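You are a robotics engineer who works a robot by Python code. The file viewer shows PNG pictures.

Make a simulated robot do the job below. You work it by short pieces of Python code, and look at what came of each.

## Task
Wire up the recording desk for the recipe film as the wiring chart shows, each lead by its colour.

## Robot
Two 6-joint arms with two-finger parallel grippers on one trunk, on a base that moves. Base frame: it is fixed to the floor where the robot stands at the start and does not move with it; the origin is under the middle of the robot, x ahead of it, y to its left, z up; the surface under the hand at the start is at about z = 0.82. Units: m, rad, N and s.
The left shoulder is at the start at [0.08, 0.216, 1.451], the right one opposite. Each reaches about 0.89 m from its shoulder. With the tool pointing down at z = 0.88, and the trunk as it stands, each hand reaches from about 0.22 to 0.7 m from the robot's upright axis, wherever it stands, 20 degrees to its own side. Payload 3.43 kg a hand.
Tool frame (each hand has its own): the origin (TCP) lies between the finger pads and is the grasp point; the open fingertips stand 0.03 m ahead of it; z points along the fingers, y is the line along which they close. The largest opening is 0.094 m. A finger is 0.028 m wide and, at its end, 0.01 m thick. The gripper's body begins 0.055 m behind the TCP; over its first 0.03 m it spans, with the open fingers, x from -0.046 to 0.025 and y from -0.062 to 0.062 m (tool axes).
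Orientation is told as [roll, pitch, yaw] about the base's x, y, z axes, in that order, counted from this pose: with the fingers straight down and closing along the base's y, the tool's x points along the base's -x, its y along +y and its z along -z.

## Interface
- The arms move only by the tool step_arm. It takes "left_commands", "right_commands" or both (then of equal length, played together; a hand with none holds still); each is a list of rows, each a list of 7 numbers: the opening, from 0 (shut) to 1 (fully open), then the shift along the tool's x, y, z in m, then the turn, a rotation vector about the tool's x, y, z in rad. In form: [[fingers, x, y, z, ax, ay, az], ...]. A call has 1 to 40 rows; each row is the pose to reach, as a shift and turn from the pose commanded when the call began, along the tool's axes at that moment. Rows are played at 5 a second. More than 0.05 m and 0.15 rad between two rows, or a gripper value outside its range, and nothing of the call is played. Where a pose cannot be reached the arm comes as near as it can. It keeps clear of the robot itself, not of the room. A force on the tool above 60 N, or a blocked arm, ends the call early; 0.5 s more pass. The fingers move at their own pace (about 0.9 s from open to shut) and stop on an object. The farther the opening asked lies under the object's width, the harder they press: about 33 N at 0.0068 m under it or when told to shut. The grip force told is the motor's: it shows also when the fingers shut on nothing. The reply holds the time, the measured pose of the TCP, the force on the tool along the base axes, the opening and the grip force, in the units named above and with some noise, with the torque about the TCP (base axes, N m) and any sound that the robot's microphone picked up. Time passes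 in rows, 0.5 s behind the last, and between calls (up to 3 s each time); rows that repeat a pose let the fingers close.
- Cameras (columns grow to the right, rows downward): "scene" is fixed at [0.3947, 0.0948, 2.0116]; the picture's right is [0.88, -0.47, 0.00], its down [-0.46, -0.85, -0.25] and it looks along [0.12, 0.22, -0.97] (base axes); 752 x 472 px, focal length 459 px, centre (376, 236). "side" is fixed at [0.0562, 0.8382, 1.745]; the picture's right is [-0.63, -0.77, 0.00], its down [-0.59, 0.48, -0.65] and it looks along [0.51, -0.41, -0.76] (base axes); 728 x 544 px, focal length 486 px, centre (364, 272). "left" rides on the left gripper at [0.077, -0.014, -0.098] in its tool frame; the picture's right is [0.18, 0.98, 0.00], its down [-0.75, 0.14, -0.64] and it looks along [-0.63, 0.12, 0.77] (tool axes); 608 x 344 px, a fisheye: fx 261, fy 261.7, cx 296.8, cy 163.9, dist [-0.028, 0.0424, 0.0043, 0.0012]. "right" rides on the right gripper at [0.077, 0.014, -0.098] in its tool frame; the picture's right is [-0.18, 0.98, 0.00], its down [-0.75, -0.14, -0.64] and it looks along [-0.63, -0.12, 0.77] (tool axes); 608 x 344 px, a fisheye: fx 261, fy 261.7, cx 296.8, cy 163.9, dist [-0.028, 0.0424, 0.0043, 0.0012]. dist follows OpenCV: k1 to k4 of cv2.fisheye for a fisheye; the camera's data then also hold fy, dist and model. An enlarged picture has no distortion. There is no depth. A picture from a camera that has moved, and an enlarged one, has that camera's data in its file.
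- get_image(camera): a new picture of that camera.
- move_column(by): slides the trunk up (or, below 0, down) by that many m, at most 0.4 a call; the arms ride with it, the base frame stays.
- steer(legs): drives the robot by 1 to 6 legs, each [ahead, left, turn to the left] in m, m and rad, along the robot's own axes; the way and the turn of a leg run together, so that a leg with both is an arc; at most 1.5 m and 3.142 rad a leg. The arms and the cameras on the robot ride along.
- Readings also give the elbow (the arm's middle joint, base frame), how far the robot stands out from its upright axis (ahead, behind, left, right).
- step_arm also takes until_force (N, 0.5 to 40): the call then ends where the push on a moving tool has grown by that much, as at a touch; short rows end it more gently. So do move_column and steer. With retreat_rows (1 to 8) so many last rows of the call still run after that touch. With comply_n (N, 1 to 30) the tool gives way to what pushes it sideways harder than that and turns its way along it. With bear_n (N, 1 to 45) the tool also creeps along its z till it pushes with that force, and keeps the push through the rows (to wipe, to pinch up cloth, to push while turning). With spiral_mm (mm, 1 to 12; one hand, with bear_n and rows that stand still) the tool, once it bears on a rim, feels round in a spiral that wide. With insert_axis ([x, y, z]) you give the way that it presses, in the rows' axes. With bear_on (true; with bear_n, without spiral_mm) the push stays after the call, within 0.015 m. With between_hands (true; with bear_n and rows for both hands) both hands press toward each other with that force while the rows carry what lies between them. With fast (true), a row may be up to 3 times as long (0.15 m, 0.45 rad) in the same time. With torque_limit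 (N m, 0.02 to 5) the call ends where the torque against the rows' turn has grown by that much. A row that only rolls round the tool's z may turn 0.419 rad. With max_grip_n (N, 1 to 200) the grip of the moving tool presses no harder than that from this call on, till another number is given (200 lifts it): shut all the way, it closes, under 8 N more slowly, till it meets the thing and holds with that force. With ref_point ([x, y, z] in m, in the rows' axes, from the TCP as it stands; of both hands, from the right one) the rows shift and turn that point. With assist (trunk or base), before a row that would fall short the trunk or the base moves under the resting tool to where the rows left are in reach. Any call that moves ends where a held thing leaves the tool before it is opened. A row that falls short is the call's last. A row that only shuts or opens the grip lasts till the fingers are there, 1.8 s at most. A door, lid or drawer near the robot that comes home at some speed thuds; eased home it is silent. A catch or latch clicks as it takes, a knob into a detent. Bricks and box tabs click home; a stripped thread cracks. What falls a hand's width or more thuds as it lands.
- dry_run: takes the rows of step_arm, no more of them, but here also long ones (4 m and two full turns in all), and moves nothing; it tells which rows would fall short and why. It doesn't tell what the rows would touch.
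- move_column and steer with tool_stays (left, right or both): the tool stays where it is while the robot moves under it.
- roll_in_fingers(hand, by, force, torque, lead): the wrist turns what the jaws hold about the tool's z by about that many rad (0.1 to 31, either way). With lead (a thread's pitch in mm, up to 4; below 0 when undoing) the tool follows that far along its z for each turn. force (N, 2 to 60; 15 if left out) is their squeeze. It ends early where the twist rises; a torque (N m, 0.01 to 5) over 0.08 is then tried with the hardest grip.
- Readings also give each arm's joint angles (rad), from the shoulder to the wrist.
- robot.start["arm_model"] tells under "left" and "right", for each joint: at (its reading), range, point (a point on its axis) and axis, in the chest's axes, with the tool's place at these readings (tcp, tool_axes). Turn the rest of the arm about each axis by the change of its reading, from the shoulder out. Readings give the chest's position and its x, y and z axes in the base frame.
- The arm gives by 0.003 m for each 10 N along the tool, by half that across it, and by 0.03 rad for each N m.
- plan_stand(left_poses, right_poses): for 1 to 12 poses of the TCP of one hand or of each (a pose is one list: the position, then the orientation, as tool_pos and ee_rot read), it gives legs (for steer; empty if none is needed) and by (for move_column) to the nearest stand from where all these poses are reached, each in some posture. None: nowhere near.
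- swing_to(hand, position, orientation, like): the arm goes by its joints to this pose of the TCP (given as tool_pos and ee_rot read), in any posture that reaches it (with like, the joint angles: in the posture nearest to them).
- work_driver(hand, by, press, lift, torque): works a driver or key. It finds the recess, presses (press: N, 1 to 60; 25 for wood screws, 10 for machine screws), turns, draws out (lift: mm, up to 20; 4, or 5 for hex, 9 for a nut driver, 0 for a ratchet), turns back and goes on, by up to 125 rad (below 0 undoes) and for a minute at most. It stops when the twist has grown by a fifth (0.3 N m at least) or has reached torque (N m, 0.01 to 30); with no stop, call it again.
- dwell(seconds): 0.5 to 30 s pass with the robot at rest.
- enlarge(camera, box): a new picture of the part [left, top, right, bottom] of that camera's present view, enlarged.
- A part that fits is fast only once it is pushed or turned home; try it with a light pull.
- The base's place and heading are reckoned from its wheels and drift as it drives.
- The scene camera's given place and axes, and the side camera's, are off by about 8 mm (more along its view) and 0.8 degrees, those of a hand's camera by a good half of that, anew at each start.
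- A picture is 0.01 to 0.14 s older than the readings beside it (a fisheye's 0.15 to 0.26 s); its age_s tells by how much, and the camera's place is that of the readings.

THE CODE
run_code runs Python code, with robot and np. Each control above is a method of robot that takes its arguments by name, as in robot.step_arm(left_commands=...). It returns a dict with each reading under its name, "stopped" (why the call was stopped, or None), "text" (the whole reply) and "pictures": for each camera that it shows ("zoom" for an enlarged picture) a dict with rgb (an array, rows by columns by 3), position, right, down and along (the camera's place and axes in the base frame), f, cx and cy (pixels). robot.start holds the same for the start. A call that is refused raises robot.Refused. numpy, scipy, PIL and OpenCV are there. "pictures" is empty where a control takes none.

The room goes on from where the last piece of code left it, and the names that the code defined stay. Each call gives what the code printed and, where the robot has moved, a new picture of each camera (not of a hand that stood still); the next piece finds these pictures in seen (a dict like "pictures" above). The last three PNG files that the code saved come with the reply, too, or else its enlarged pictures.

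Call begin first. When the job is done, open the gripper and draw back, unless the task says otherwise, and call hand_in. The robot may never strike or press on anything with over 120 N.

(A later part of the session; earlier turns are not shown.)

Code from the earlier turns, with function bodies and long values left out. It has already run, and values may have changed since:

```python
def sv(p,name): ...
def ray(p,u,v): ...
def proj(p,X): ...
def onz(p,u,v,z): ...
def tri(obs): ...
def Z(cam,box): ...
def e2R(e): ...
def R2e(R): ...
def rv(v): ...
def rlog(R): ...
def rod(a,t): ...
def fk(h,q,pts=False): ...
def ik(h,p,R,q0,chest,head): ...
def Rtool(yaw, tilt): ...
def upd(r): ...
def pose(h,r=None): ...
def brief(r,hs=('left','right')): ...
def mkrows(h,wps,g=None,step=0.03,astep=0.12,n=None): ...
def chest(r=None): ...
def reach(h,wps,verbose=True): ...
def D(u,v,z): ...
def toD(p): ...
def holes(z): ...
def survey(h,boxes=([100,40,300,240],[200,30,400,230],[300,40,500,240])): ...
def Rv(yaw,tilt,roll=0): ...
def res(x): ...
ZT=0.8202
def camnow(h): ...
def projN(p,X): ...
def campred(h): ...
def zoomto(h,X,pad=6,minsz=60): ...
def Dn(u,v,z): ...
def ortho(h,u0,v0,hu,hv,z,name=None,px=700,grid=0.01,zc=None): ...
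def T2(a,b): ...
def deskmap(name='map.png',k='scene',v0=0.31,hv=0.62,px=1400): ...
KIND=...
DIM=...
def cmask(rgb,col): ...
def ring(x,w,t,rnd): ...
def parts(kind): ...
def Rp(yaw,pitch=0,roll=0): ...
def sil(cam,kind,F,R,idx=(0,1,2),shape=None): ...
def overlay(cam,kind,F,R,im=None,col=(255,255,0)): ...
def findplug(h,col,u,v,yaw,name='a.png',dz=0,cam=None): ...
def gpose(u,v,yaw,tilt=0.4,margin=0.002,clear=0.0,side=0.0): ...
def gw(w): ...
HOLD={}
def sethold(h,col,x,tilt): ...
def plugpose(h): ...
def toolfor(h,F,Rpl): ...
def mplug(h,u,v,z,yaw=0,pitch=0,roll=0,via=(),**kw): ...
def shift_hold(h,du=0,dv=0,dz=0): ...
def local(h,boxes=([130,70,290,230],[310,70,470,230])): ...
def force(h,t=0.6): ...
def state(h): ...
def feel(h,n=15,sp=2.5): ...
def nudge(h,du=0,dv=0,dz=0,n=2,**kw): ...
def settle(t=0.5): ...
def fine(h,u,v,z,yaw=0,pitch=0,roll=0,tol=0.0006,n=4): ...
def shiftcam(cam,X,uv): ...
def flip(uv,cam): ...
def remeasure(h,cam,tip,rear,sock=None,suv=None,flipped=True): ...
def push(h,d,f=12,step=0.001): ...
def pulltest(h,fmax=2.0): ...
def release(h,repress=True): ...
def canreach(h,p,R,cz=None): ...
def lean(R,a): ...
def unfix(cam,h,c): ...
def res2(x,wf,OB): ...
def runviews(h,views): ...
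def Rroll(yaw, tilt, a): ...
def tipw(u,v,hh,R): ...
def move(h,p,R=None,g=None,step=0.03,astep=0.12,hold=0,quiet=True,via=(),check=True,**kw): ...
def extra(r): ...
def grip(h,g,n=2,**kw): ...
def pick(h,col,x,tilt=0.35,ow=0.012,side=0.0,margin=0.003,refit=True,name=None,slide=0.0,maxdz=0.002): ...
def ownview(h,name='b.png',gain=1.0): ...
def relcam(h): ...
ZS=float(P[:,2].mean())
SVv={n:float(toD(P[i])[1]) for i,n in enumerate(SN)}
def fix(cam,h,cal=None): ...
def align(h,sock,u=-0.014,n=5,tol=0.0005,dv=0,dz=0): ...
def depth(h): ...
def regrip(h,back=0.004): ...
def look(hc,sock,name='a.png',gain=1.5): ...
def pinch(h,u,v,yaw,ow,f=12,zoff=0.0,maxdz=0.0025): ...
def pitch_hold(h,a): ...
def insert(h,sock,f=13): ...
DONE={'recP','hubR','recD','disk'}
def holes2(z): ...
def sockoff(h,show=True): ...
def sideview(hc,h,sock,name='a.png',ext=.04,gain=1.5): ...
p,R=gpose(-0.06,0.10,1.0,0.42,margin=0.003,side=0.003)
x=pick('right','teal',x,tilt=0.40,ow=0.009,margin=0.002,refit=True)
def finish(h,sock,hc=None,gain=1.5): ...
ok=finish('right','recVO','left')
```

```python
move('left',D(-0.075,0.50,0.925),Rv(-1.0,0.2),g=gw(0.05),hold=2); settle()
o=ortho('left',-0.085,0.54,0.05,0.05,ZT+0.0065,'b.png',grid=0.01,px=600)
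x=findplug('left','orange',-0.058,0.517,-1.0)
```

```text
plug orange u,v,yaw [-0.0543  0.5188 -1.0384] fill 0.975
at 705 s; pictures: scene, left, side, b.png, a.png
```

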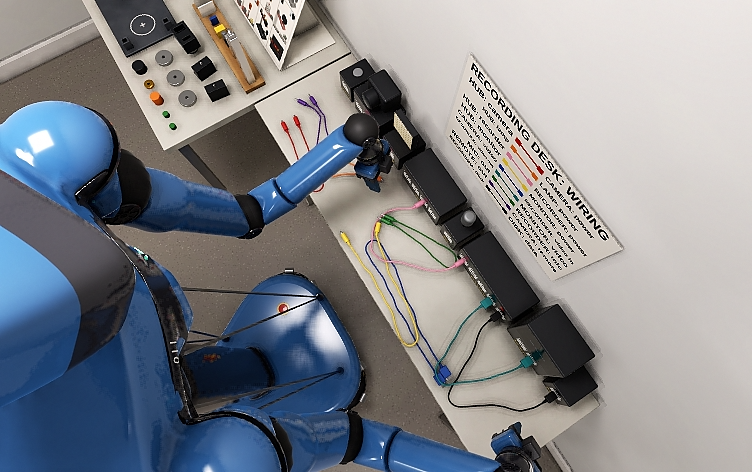

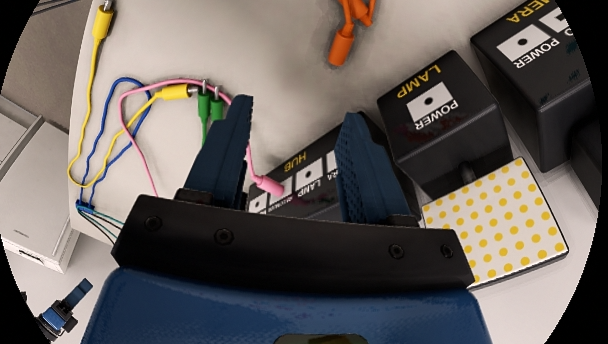

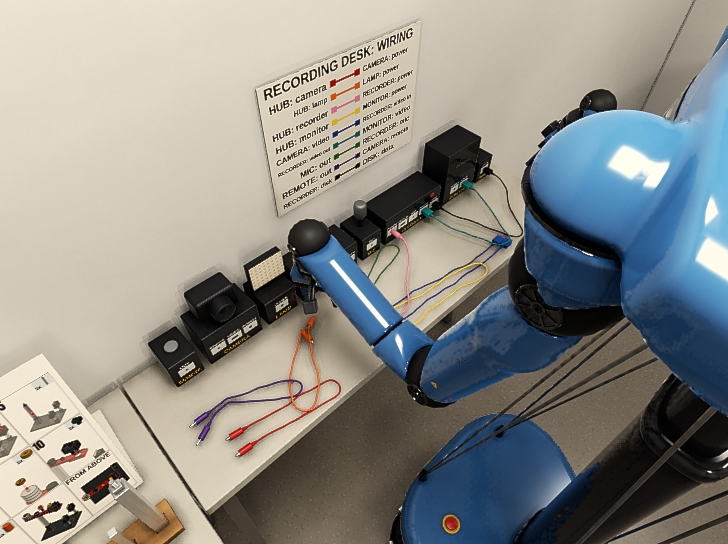

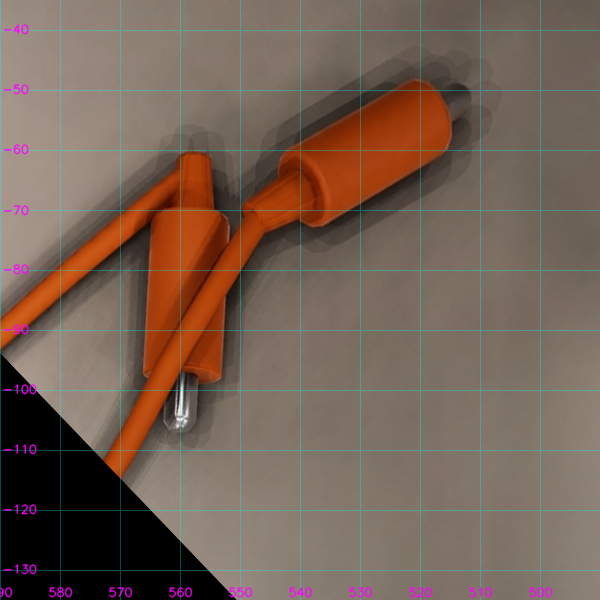

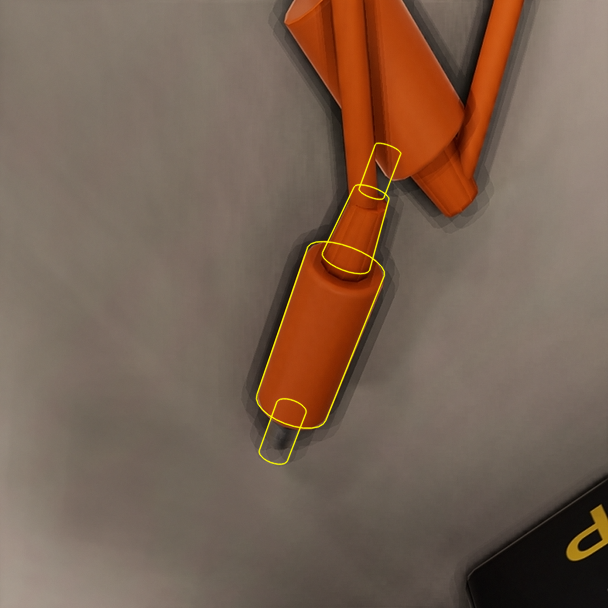

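```python
x=pick('left','orange',x,tilt=0.3,ow=0.008,margin=0.002,refit=True)
c=ownview('left','a.png',1.3)
mplug('left',-0.065,0.51,0.875,-0.9,step=0.012)
mplug('left',-0.035,SVv['hubL'],ZS+0.008,0,via=[(-0.06,0.46,0.89,-0.3)],step=0.012,astep=0.08)
align('left','hubL',u=-0.018,n=2)
c=ownview('left','b.png',1.3)
move('right',D(-0.095,0.27,0.94),Rv(1.25,0.7),g=1.0,hold=2,via=[(D(-0.13,0.1,0.97),Rv(1.0,0.6))])
cam=sideview('right','left','hubL','c.png',gain=1.5)
```

```text
plug orange u,v,yaw [-0.0624  0.531  -0.9405] fill 0.809
touch dz 0.0055
too high
  sockoff mm [-1.4 -1.9  0.7] ['hubM', 'mic', 'lamp'] res 0.4
  align err [-1.1  0.9 -0.9]
  align err [-0.8  0.8 -0.6]
  anchored on hubL
  px/mm 7.0
at 722 s; pictures: scene, right, left, side, a.png, b.png, c.png
```

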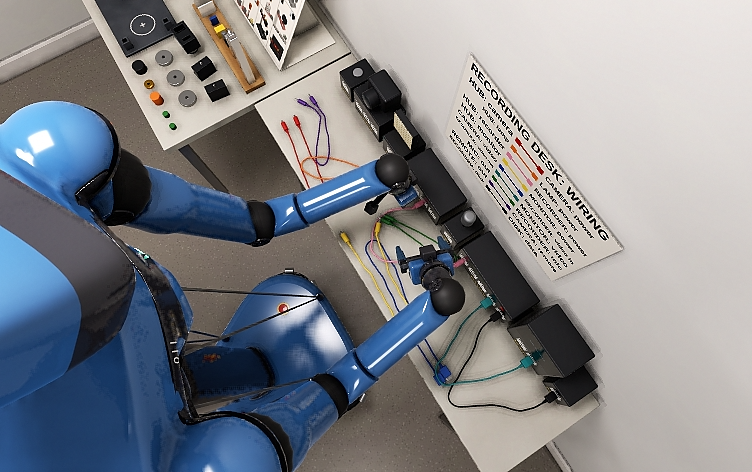

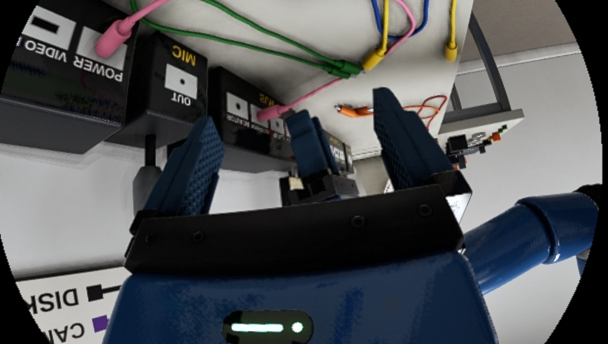

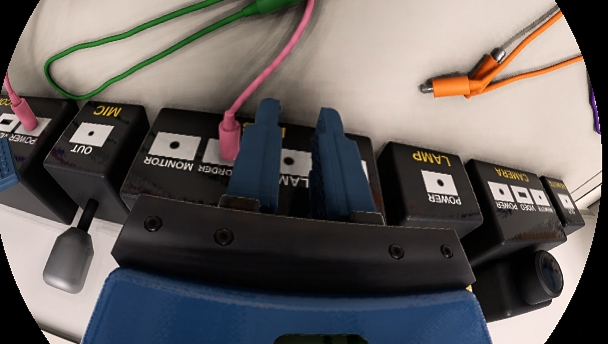

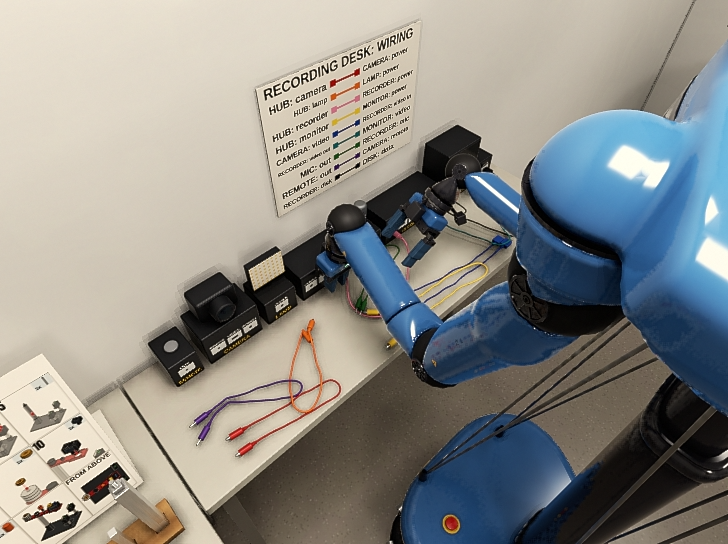

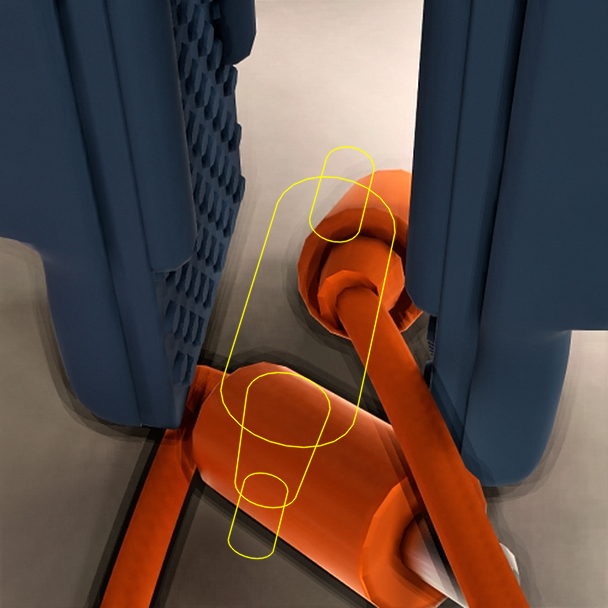

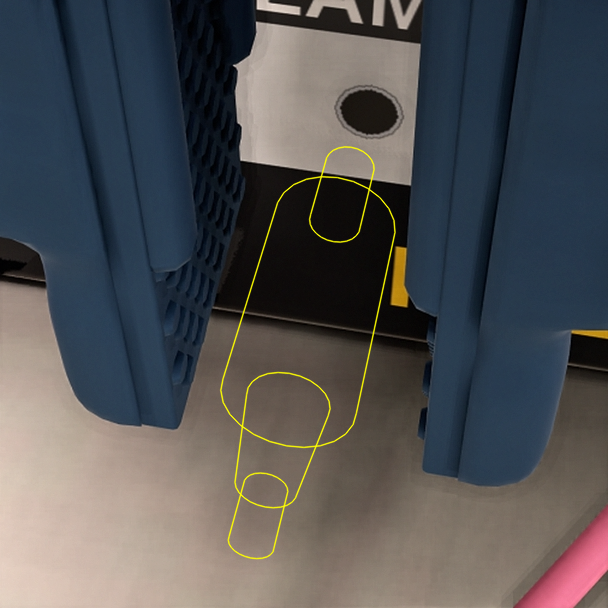

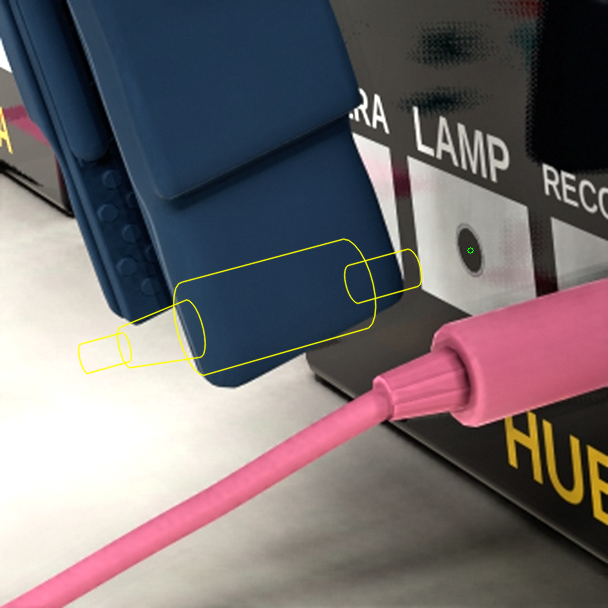

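```python
def pick(h,col,x,tilt=0.35,ow=0.012,side=0.0,margin=0.003,refit=True,name=None,slide=0.0,maxdz=0.0022,dz0=0.0):
    HOLD.pop(h,None)
    k=KIND[col]; g=gw(DIM[k]['w']+ow+2*abs(side)); x=np.array(x,float)
    p,R=gpose(*x,tilt,margin=margin,side=side)
    if refit:
        move(h,p+[0,0,0.03],R,g=g,hold=2); settle(0.5)
        x2=findplug(h,col,*x,name=name,dz=dz0)
        if np.linalg.norm(x2[:2]-x[:2])<0.006 and abs(x2[2]-x[2])<0.15: x=x2
        else: print('refit rejected')
        p,R=gpose(*x,tilt,margin=margin,side=side)
    off=Rp(x[2])@[slide,0,0]
    move(h,p+off+[0,0,0.018],R,g=g,step=0.01,hold=2)
    r=move(h,p+off+[0,0,0.005],R,step=0.004,until_force=3.5)
    assert not r['stopped'], ('early touch',r[h+'_tool_pos'][2]-p[2])
    if slide:
        move(h,p+off+[0,0,0.0025],R,step=0.002,until_force=3.5); move(h,p+[0,0,0.0025],R,step=0.002,until_force=4)
    r=move(h,p+[0,0,-0.004],R,step=0.0015,until_force=2.8)
    dz=r[h+'_tool_pos'][2]-p[2]; print('touch dz %.4f'%dz)
    assert dz<maxdz, 'too high'
    r=grip(h,0.0,3,max_grip_n=200)
    assert abs(r[h+'_width']-DIM[k]['w']+0.0008)<0.0022, 'width'
    sethold(h,col,x,tilt)
    H=HOLD[h]; H['F']=H['F']+H['R']@[0,0,(-0.0138*np.sin(tilt)-0.0302*np.cos(tilt)+DIM[k]['t']/2)-(H['R'].T@H['F'])[2]]
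    return x
move('right',D(-0.11,0.20,0.95),Rv(1.25,0.7))
move('left',D(-0.075,0.50,0.925),Rv(-1.0,0.2),g=gw(0.05),hold=2,via=[(D(-0.07,0.45,0.93),Rv(-0.2,0.25))]); settle()
o=ortho('left',-0.085,0.54,0.05,0.05,ZT+0.0065,'b.png',grid=0.01,px=600)
x=findplug('left','orange',-0.056,0.517,-1.1)
```

```text
plug orange u,v,yaw [-0.0607  0.5241 -0.9583] fill 0.986
at 726 s; pictures: scene, right, left, side, b.png, a.png
```

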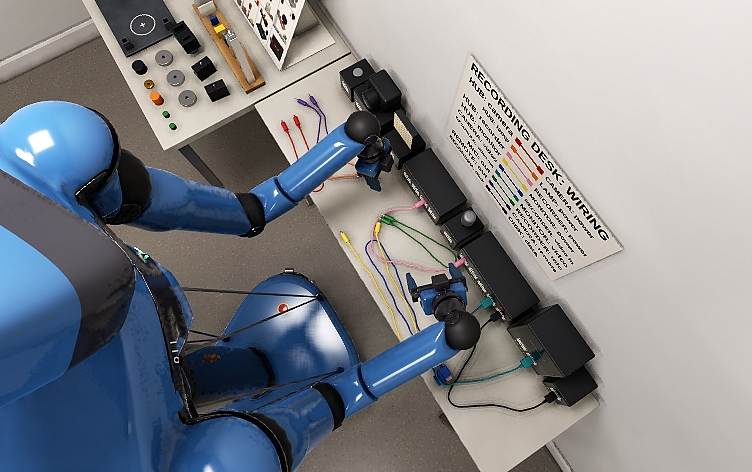

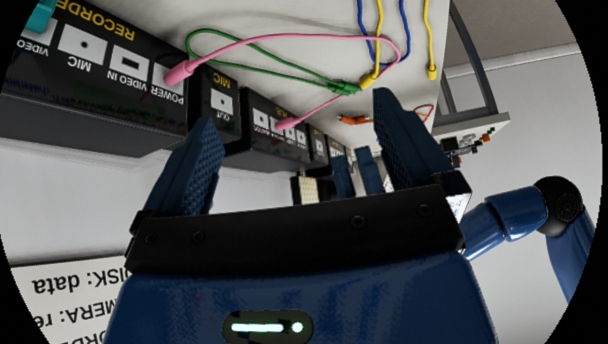

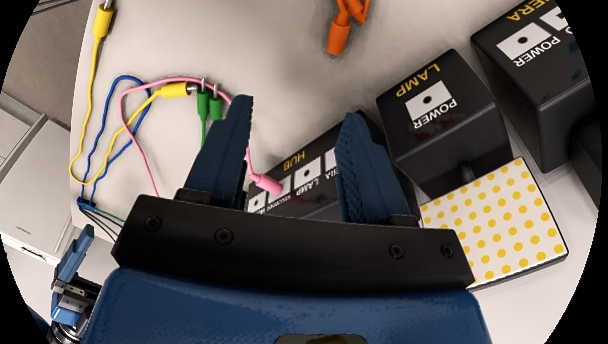

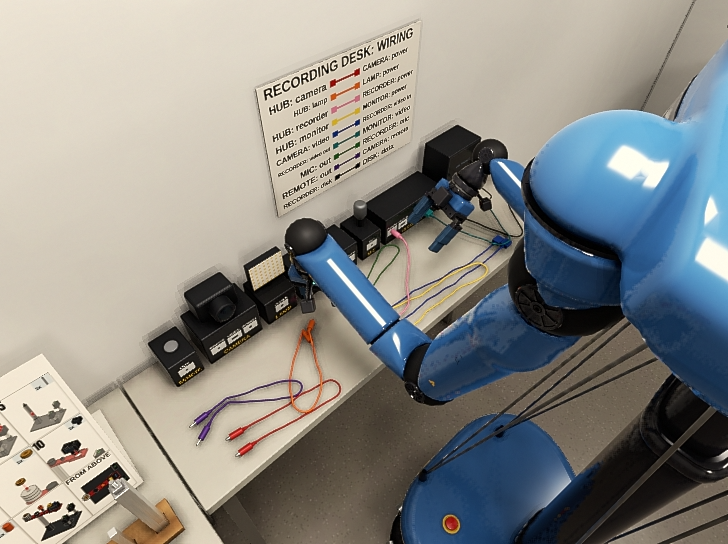

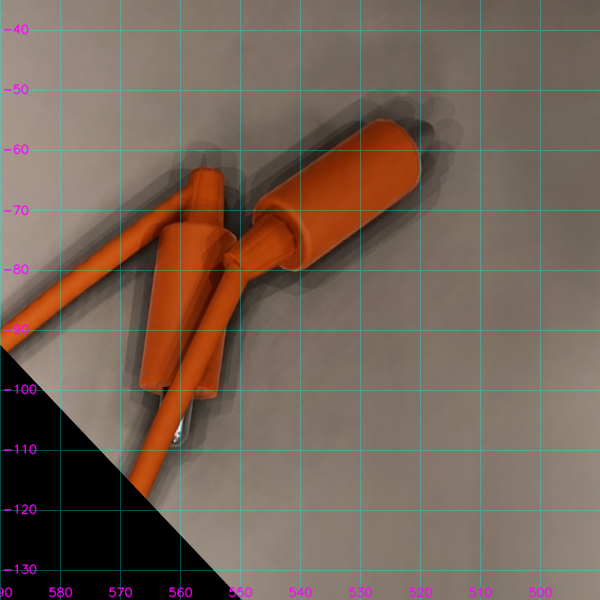

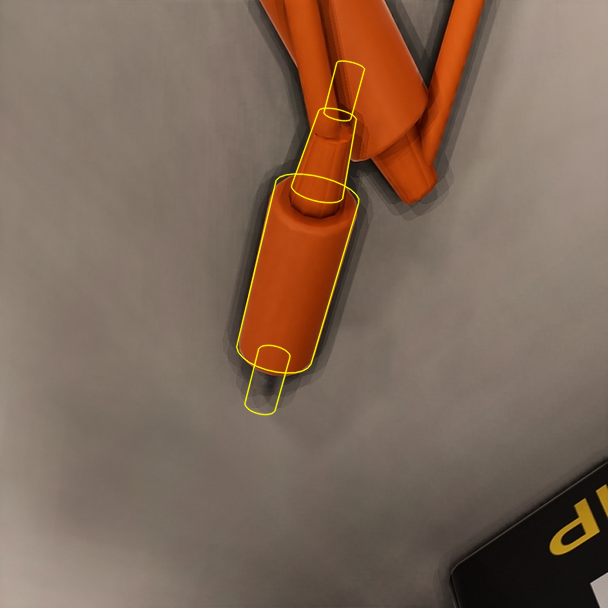

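```python
def putdown(h,u,v,yaw,via=(),ow=0.012):
    H=HOLD[h]; z=ZT+DIM[H['kind']]['t']/2
    mplug(h,u,v,z+0.012,yaw,via=via,step=0.012,astep=0.08)
    mplug(h,u,v,z-0.002,yaw,step=0.002,until_force=2.8)
    grip(h,gw(DIM[H['kind']]['w']+ow),2); HOLD.pop(h)
    p,R=pose(h); move(h,p+[0,0,0.03],R,step=0.01,hold=2); settle(0.5)
x=pick('left','orange',x,tilt=0.2,ow=0.009,margin=-0.006,refit=False)
putdown('left',-0.055,0.475,-0.4,via=[(-0.06,0.52,0.85,-0.95),(-0.055,0.48,0.85,-0.5)])
move('left',*gpose(-0.05,0.473,-0.4,0.3,clear=0.04),hold=2); settle()
x=findplug('left','orange',-0.055,0.475,-0.4)
```

```text
touch dz -0.0003
  grip w=0.0115 f=33
hold [-0.006  0.     0.027]
  grip w=0.0247 f=0
plug orange u,v,yaw [-0.0585  0.474  -0.7432] fill 0.994
at 741 s; pictures: scene, left, side, a.png
```

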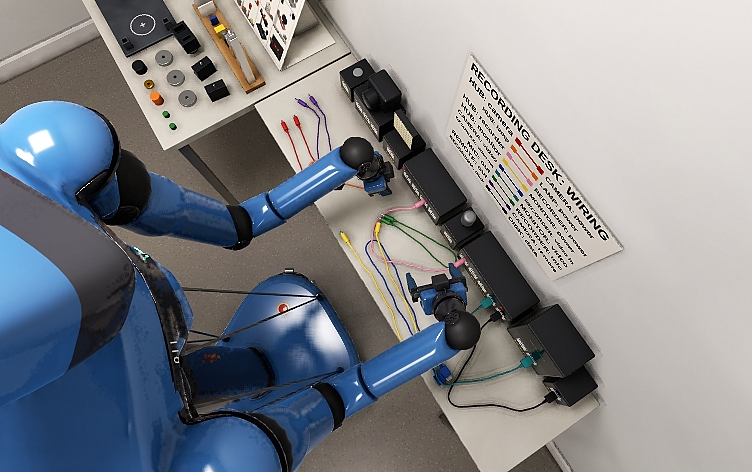

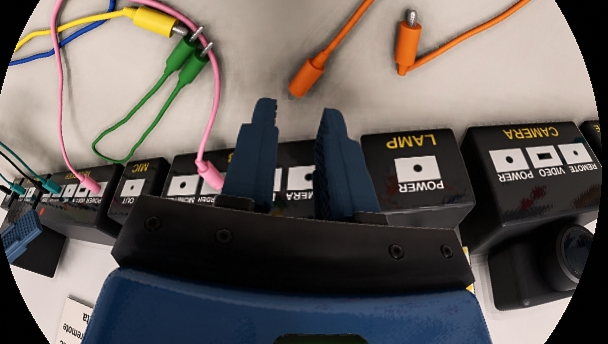

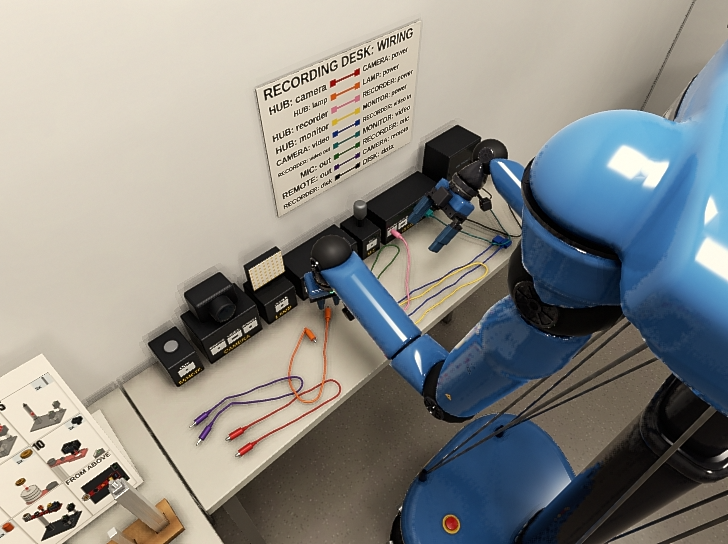

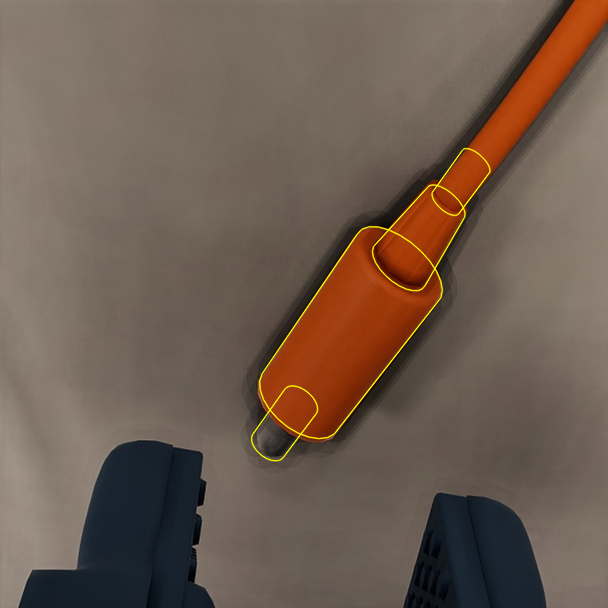

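```python
x=pick('left','orange',x,tilt=0.3,ow=0.010,margin=0.002,refit=True)
c=ownview('left','a.png',1.3)
mplug('left',-0.06,0.474,0.875,-0.6,step=0.012)
mplug('left',-0.035,SVv['hubL'],ZS+0.008,0,step=0.012,astep=0.08)
align('left','hubL',u=-0.018,n=2)
c=ownview('left','b.png',1.3)
move('right',D(-0.095,0.27,0.94),Rv(1.25,0.7),g=1.0,hold=2)
cam=sideview('right','left','hubL','c.png',gain=1.5)
```

```text
plug orange u,v,yaw [-0.0595  0.4755 -0.735 ] fill 0.986
touch dz 0.0007
  grip w=0.0116 f=33
hold [-0.016   0.      0.0329]
  sockoff mm [-0.  -0.6  0.3] ['hubM', 'mic', 'lamp'] res 0.3
  align err [-0.9  1.9 -0.6]
  align err [-0.3  0.4 -0.3]
  anchored on hubL
  px/mm 6.9
at 758 s; pictures: scene, right, left, side, a.png, b.png, c.png
```

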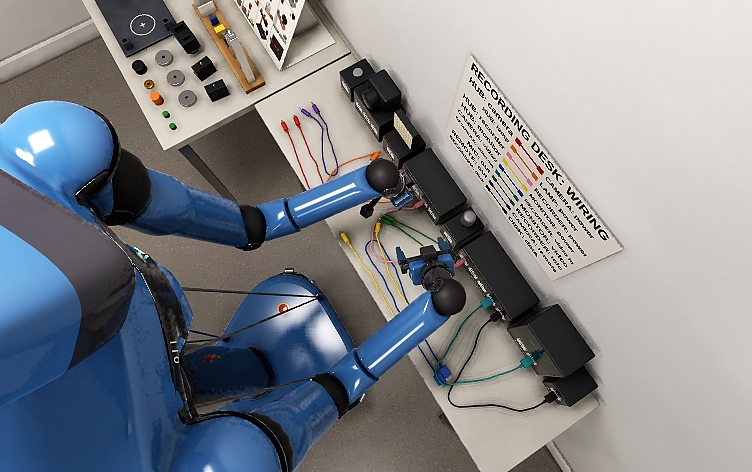

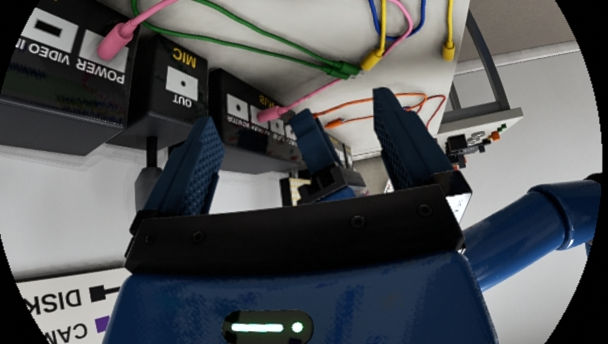

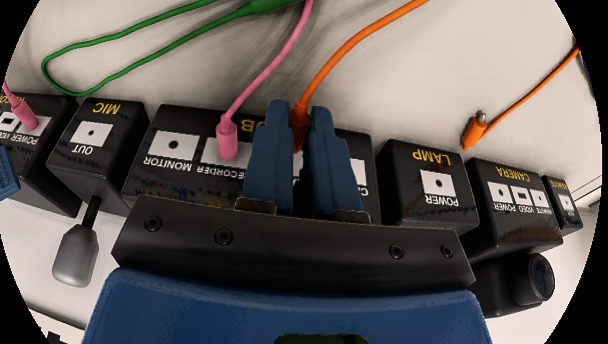

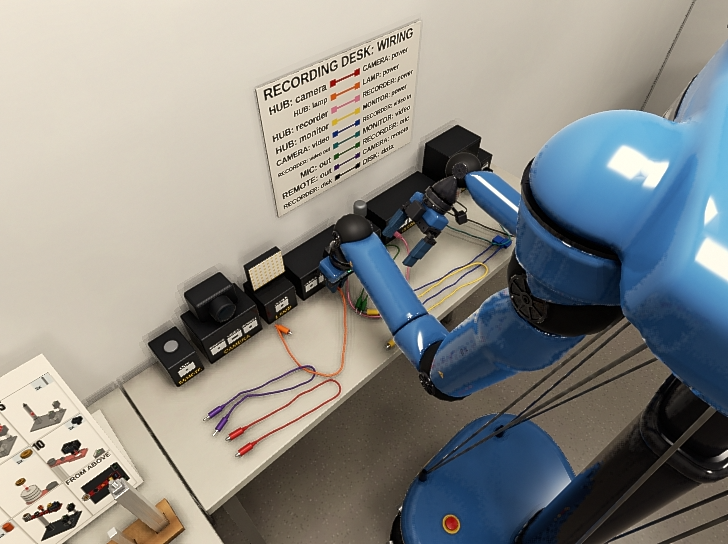

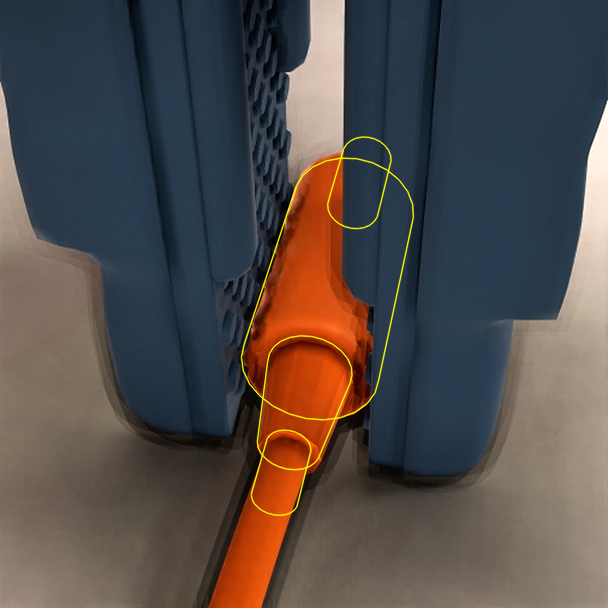

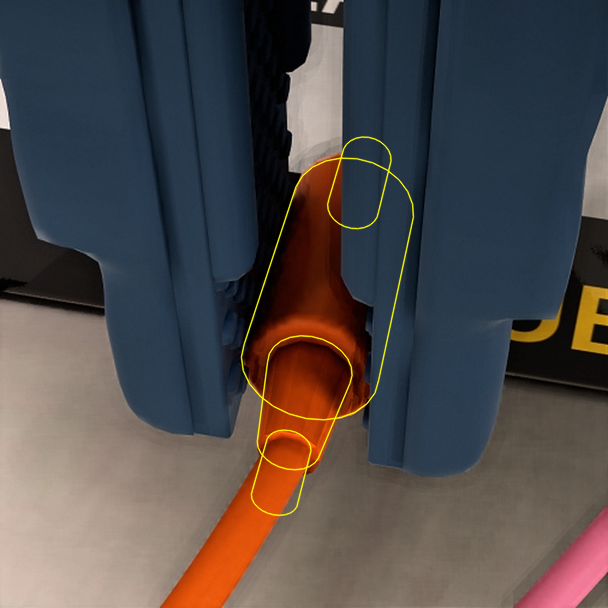

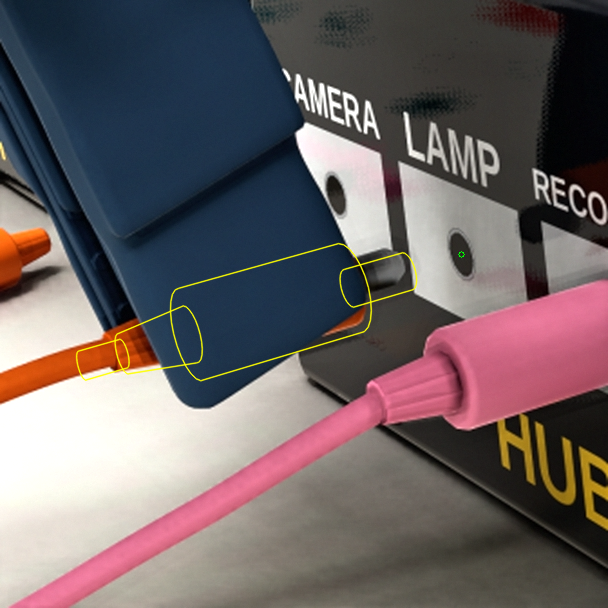

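```python
shift_hold('left',-0.001,0,0.0008)
ok=finish('left','hubL','right')
if ok:
    move('right',D(-0.13,0.15,0.97),Rv(1.0,0.6))
    move('left',D(-0.08,0.60,0.95),Rv(0,0.15),g=gw(0.08),hold=2); settle()
    o=ortho('left',-0.10,0.60,0.10,0.10,ZT+0.004,'b.png',grid=0.02,px=700)
```

```text
sockoff mm [-0.9 -0.6  0.9] ['hubM', 'mic', 'lamp'] res 0.3
  align err [-0.7  1.5 -0.9]
  align err [-0.2  0.2 -0.3]
  >> stopped in row 11 (left hand): the force on the tool changed by as much as was asked; the commanded pose now l
  plug u=-5.5 mm F [-0.  -0.6 -2.4] w 0.0112
  >> heard: snap
  >> stopped in row 14 (left hand): the force on the tool changed by as much as was asked; the commanded pose now l
  plug u=-0.6 mm F [-4.8  0.6  0.1] w 0.0112
snap True
  plug [ -1.1 432.8 861.2] F [-5.1  0.7  0.7] w 0.0112
  pull: F [2.5 1.  0.3] moved mm -0.1
holds True
  >> stopped in row 6 (left hand): the force on the tool changed by as much as was asked; the commanded pose now li
  grip w=0.0212 f=0
at 782 s; pictures: scene, right, left, side, a.png, b.png
```

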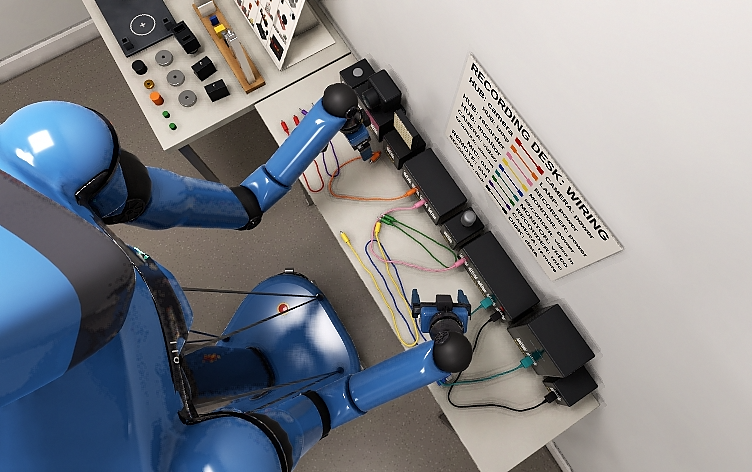

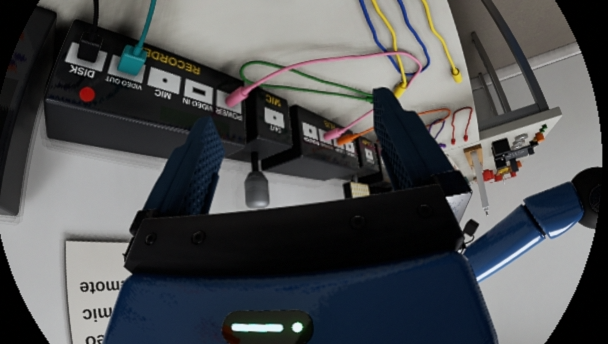

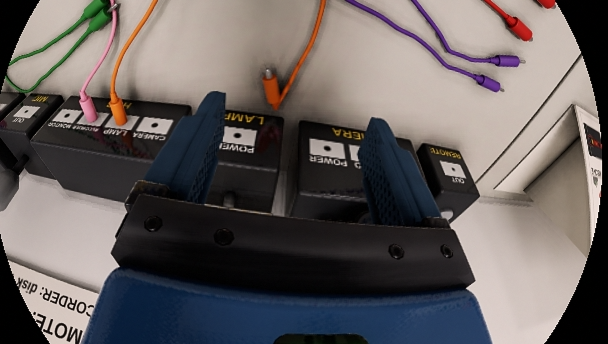

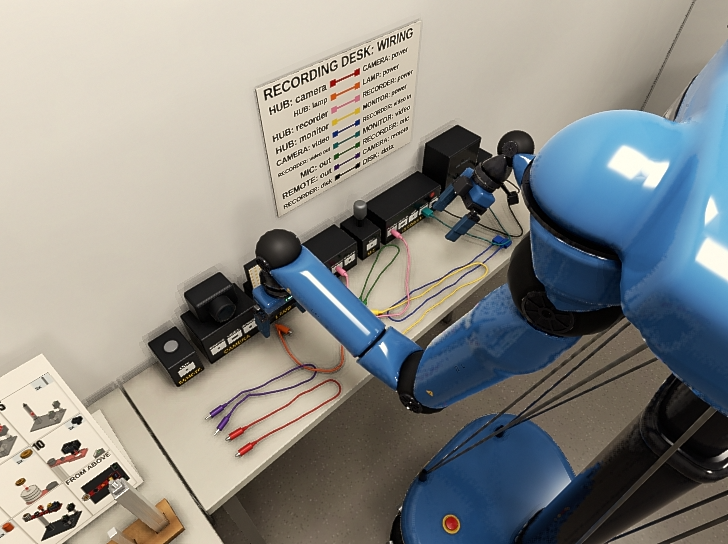

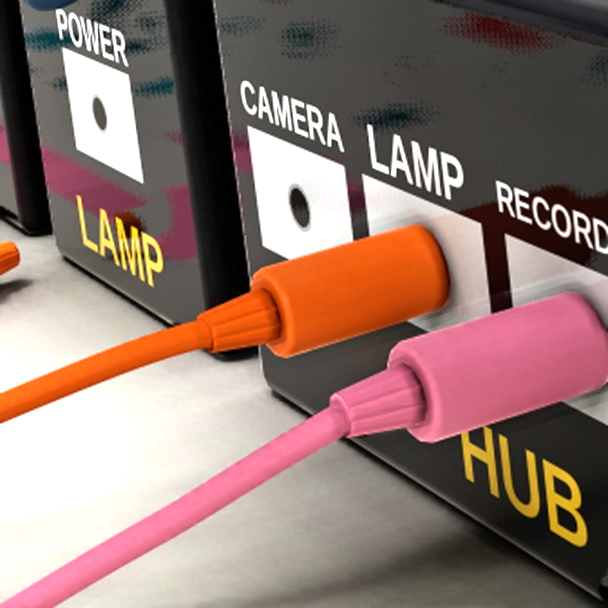

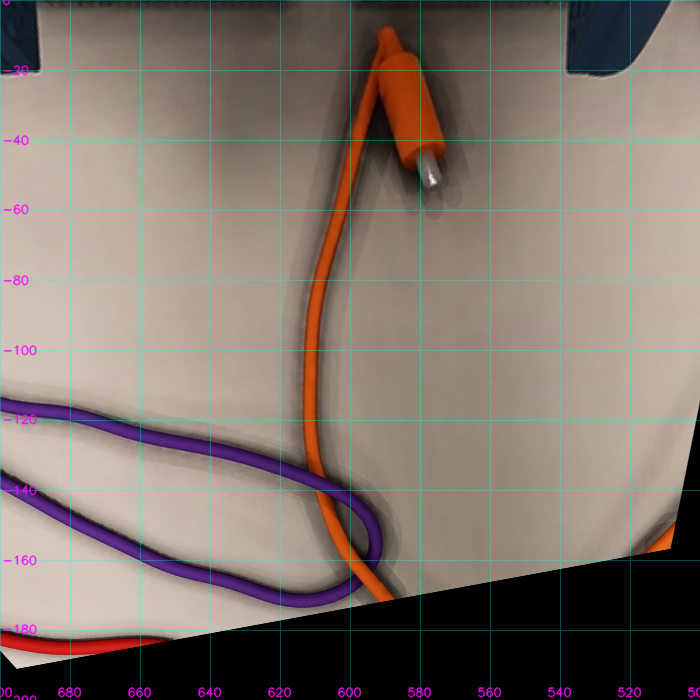

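```python
move('left',D(-0.073,0.607,0.90),Rv(-0.2,0.0),g=gw(0.018))
if pinch('left',-0.073,0.607,-0.2,0.016):
    move('left',D(-0.075,0.69,0.856),Rv(-0.1,0),step=0.01,via=[(D(-0.073,0.61,0.856),None)])
    move('left',D(-0.125,0.67,0.862),Rv(-0.3,0),step=0.008)
    settle()
sv(Z('left',[200,60,400,230]),'a.png')
sv(Z('side',[190,290,370,450]),'b.png')
```

```text
touch dz -0.0007
  grip w=0.0034 f=14
at 794 s; pictures: scene, left, side, a.png, b.png
```

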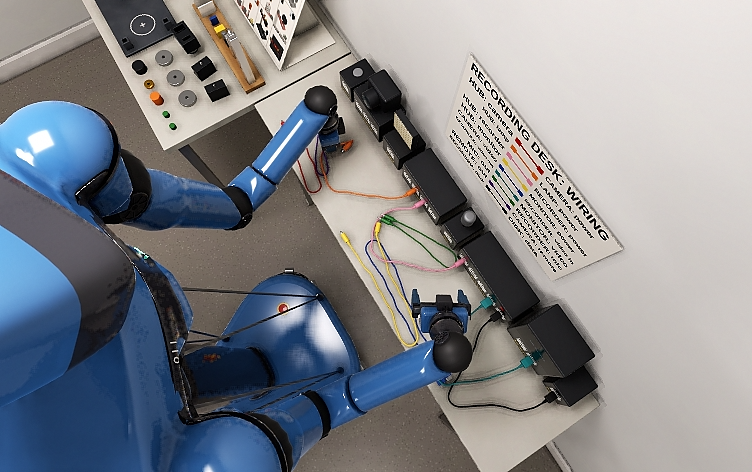

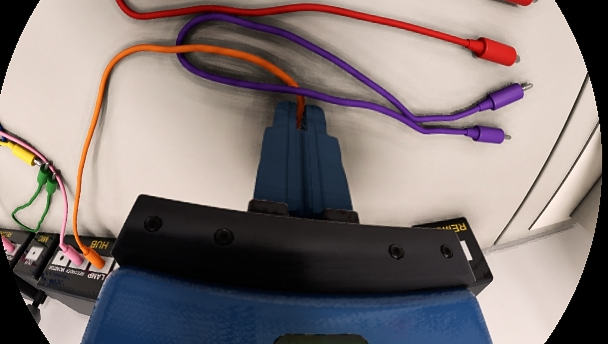

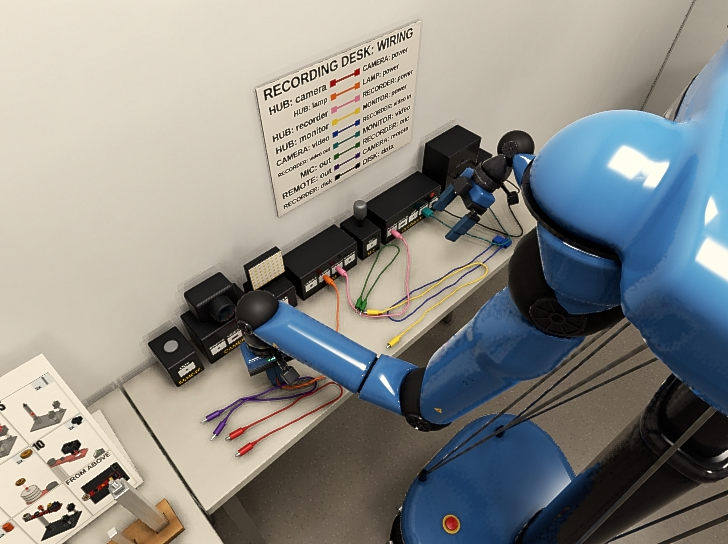

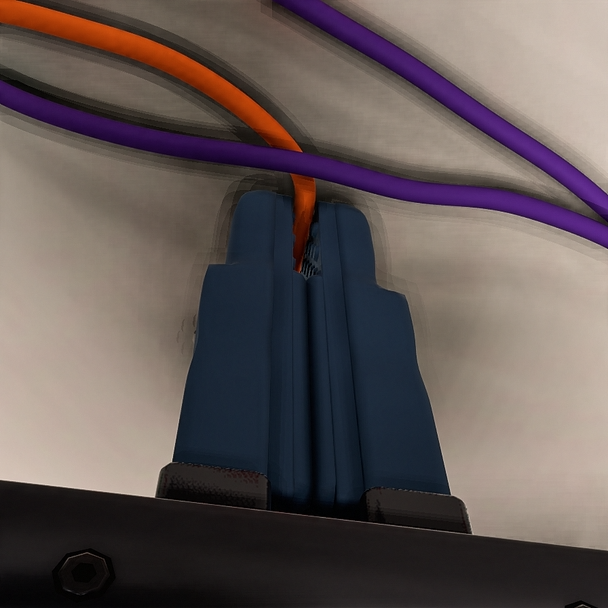

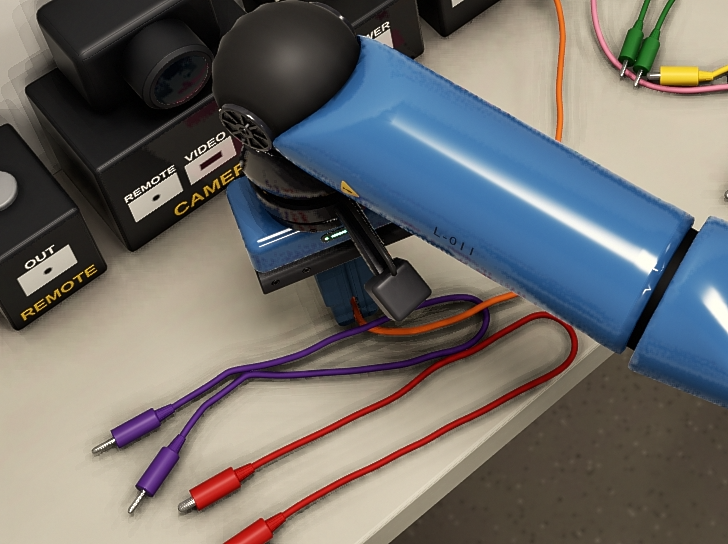

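```python
nudge('left',dz=-0.008,n=4,until_force=3)
grip('left',gw(0.016),2,max_grip_n=200)
p,R=pose('left'); move('left',p+[0,0,0.04],R,step=0.012)
move('left',D(-0.06,0.64,0.96),Rv(0,0.15),g=gw(0.08),hold=2); settle()
o=ortho('left',-0.10,0.65,0.08,0.08,ZT+0.005,'b.png',grid=0.02,px=700)
```

```text
grip w=0.0164 f=0
at 800 s; pictures: scene, left, side, b.png
```

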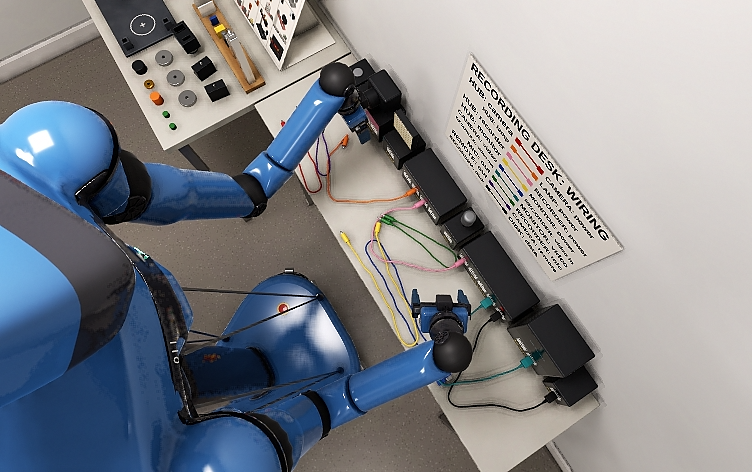

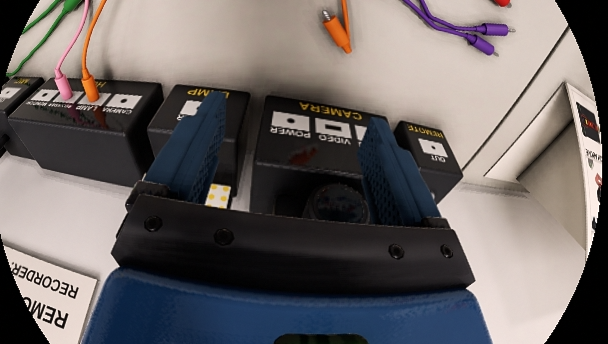

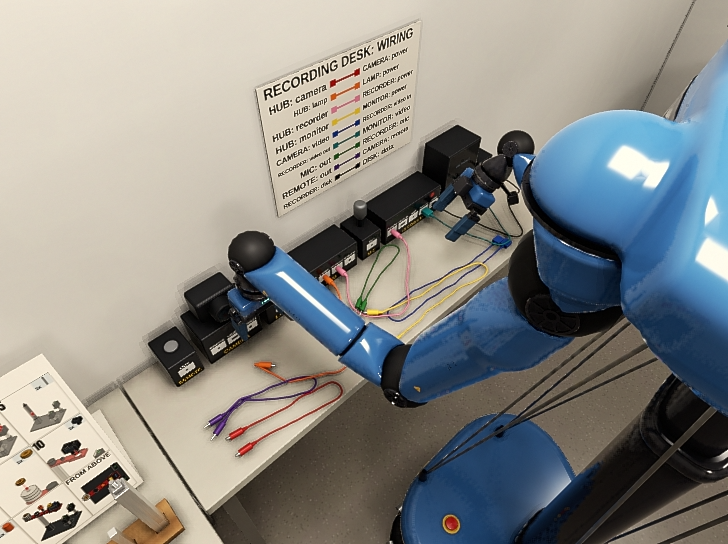

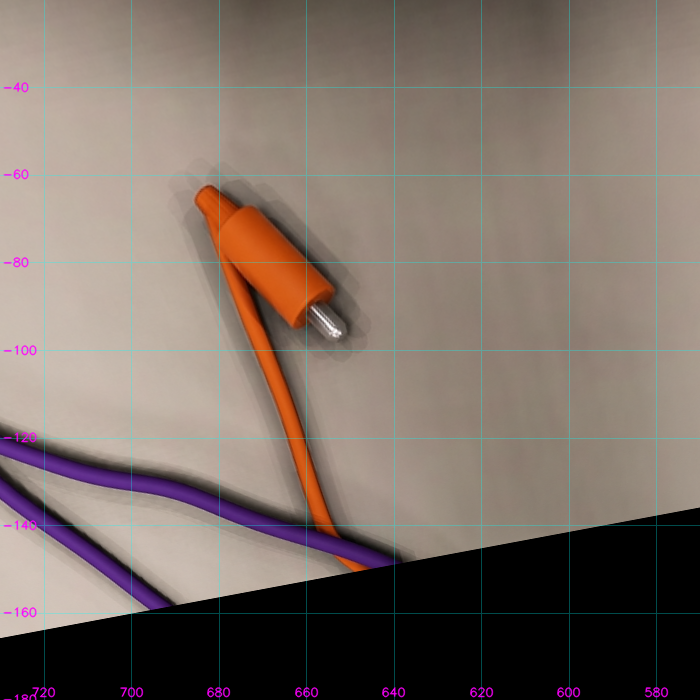

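```python
move('left',D(-0.118,0.662,0.90),Rv(0.25,0.0),g=gw(0.016))
if pinch('left',-0.119,0.6615,0.25,0.015):
    move('left',D(-0.115,0.62,0.93),Rv(0.15,0.05),step=0.012,via=[(D(-0.115,0.66,0.875),None)]); settle(1.5)
move('right',D(-0.12,0.42,0.95),Rv(1.3,0.7),hold=2); settle()
sv(Z('right',[230,40,400,200]),'a.png')
sv(Z('side',[190,270,370,430]),'b.png')
```

```text
touch dz 0.0031
at 808 s; pictures: scene, right, left, side, a.png, b.png
```

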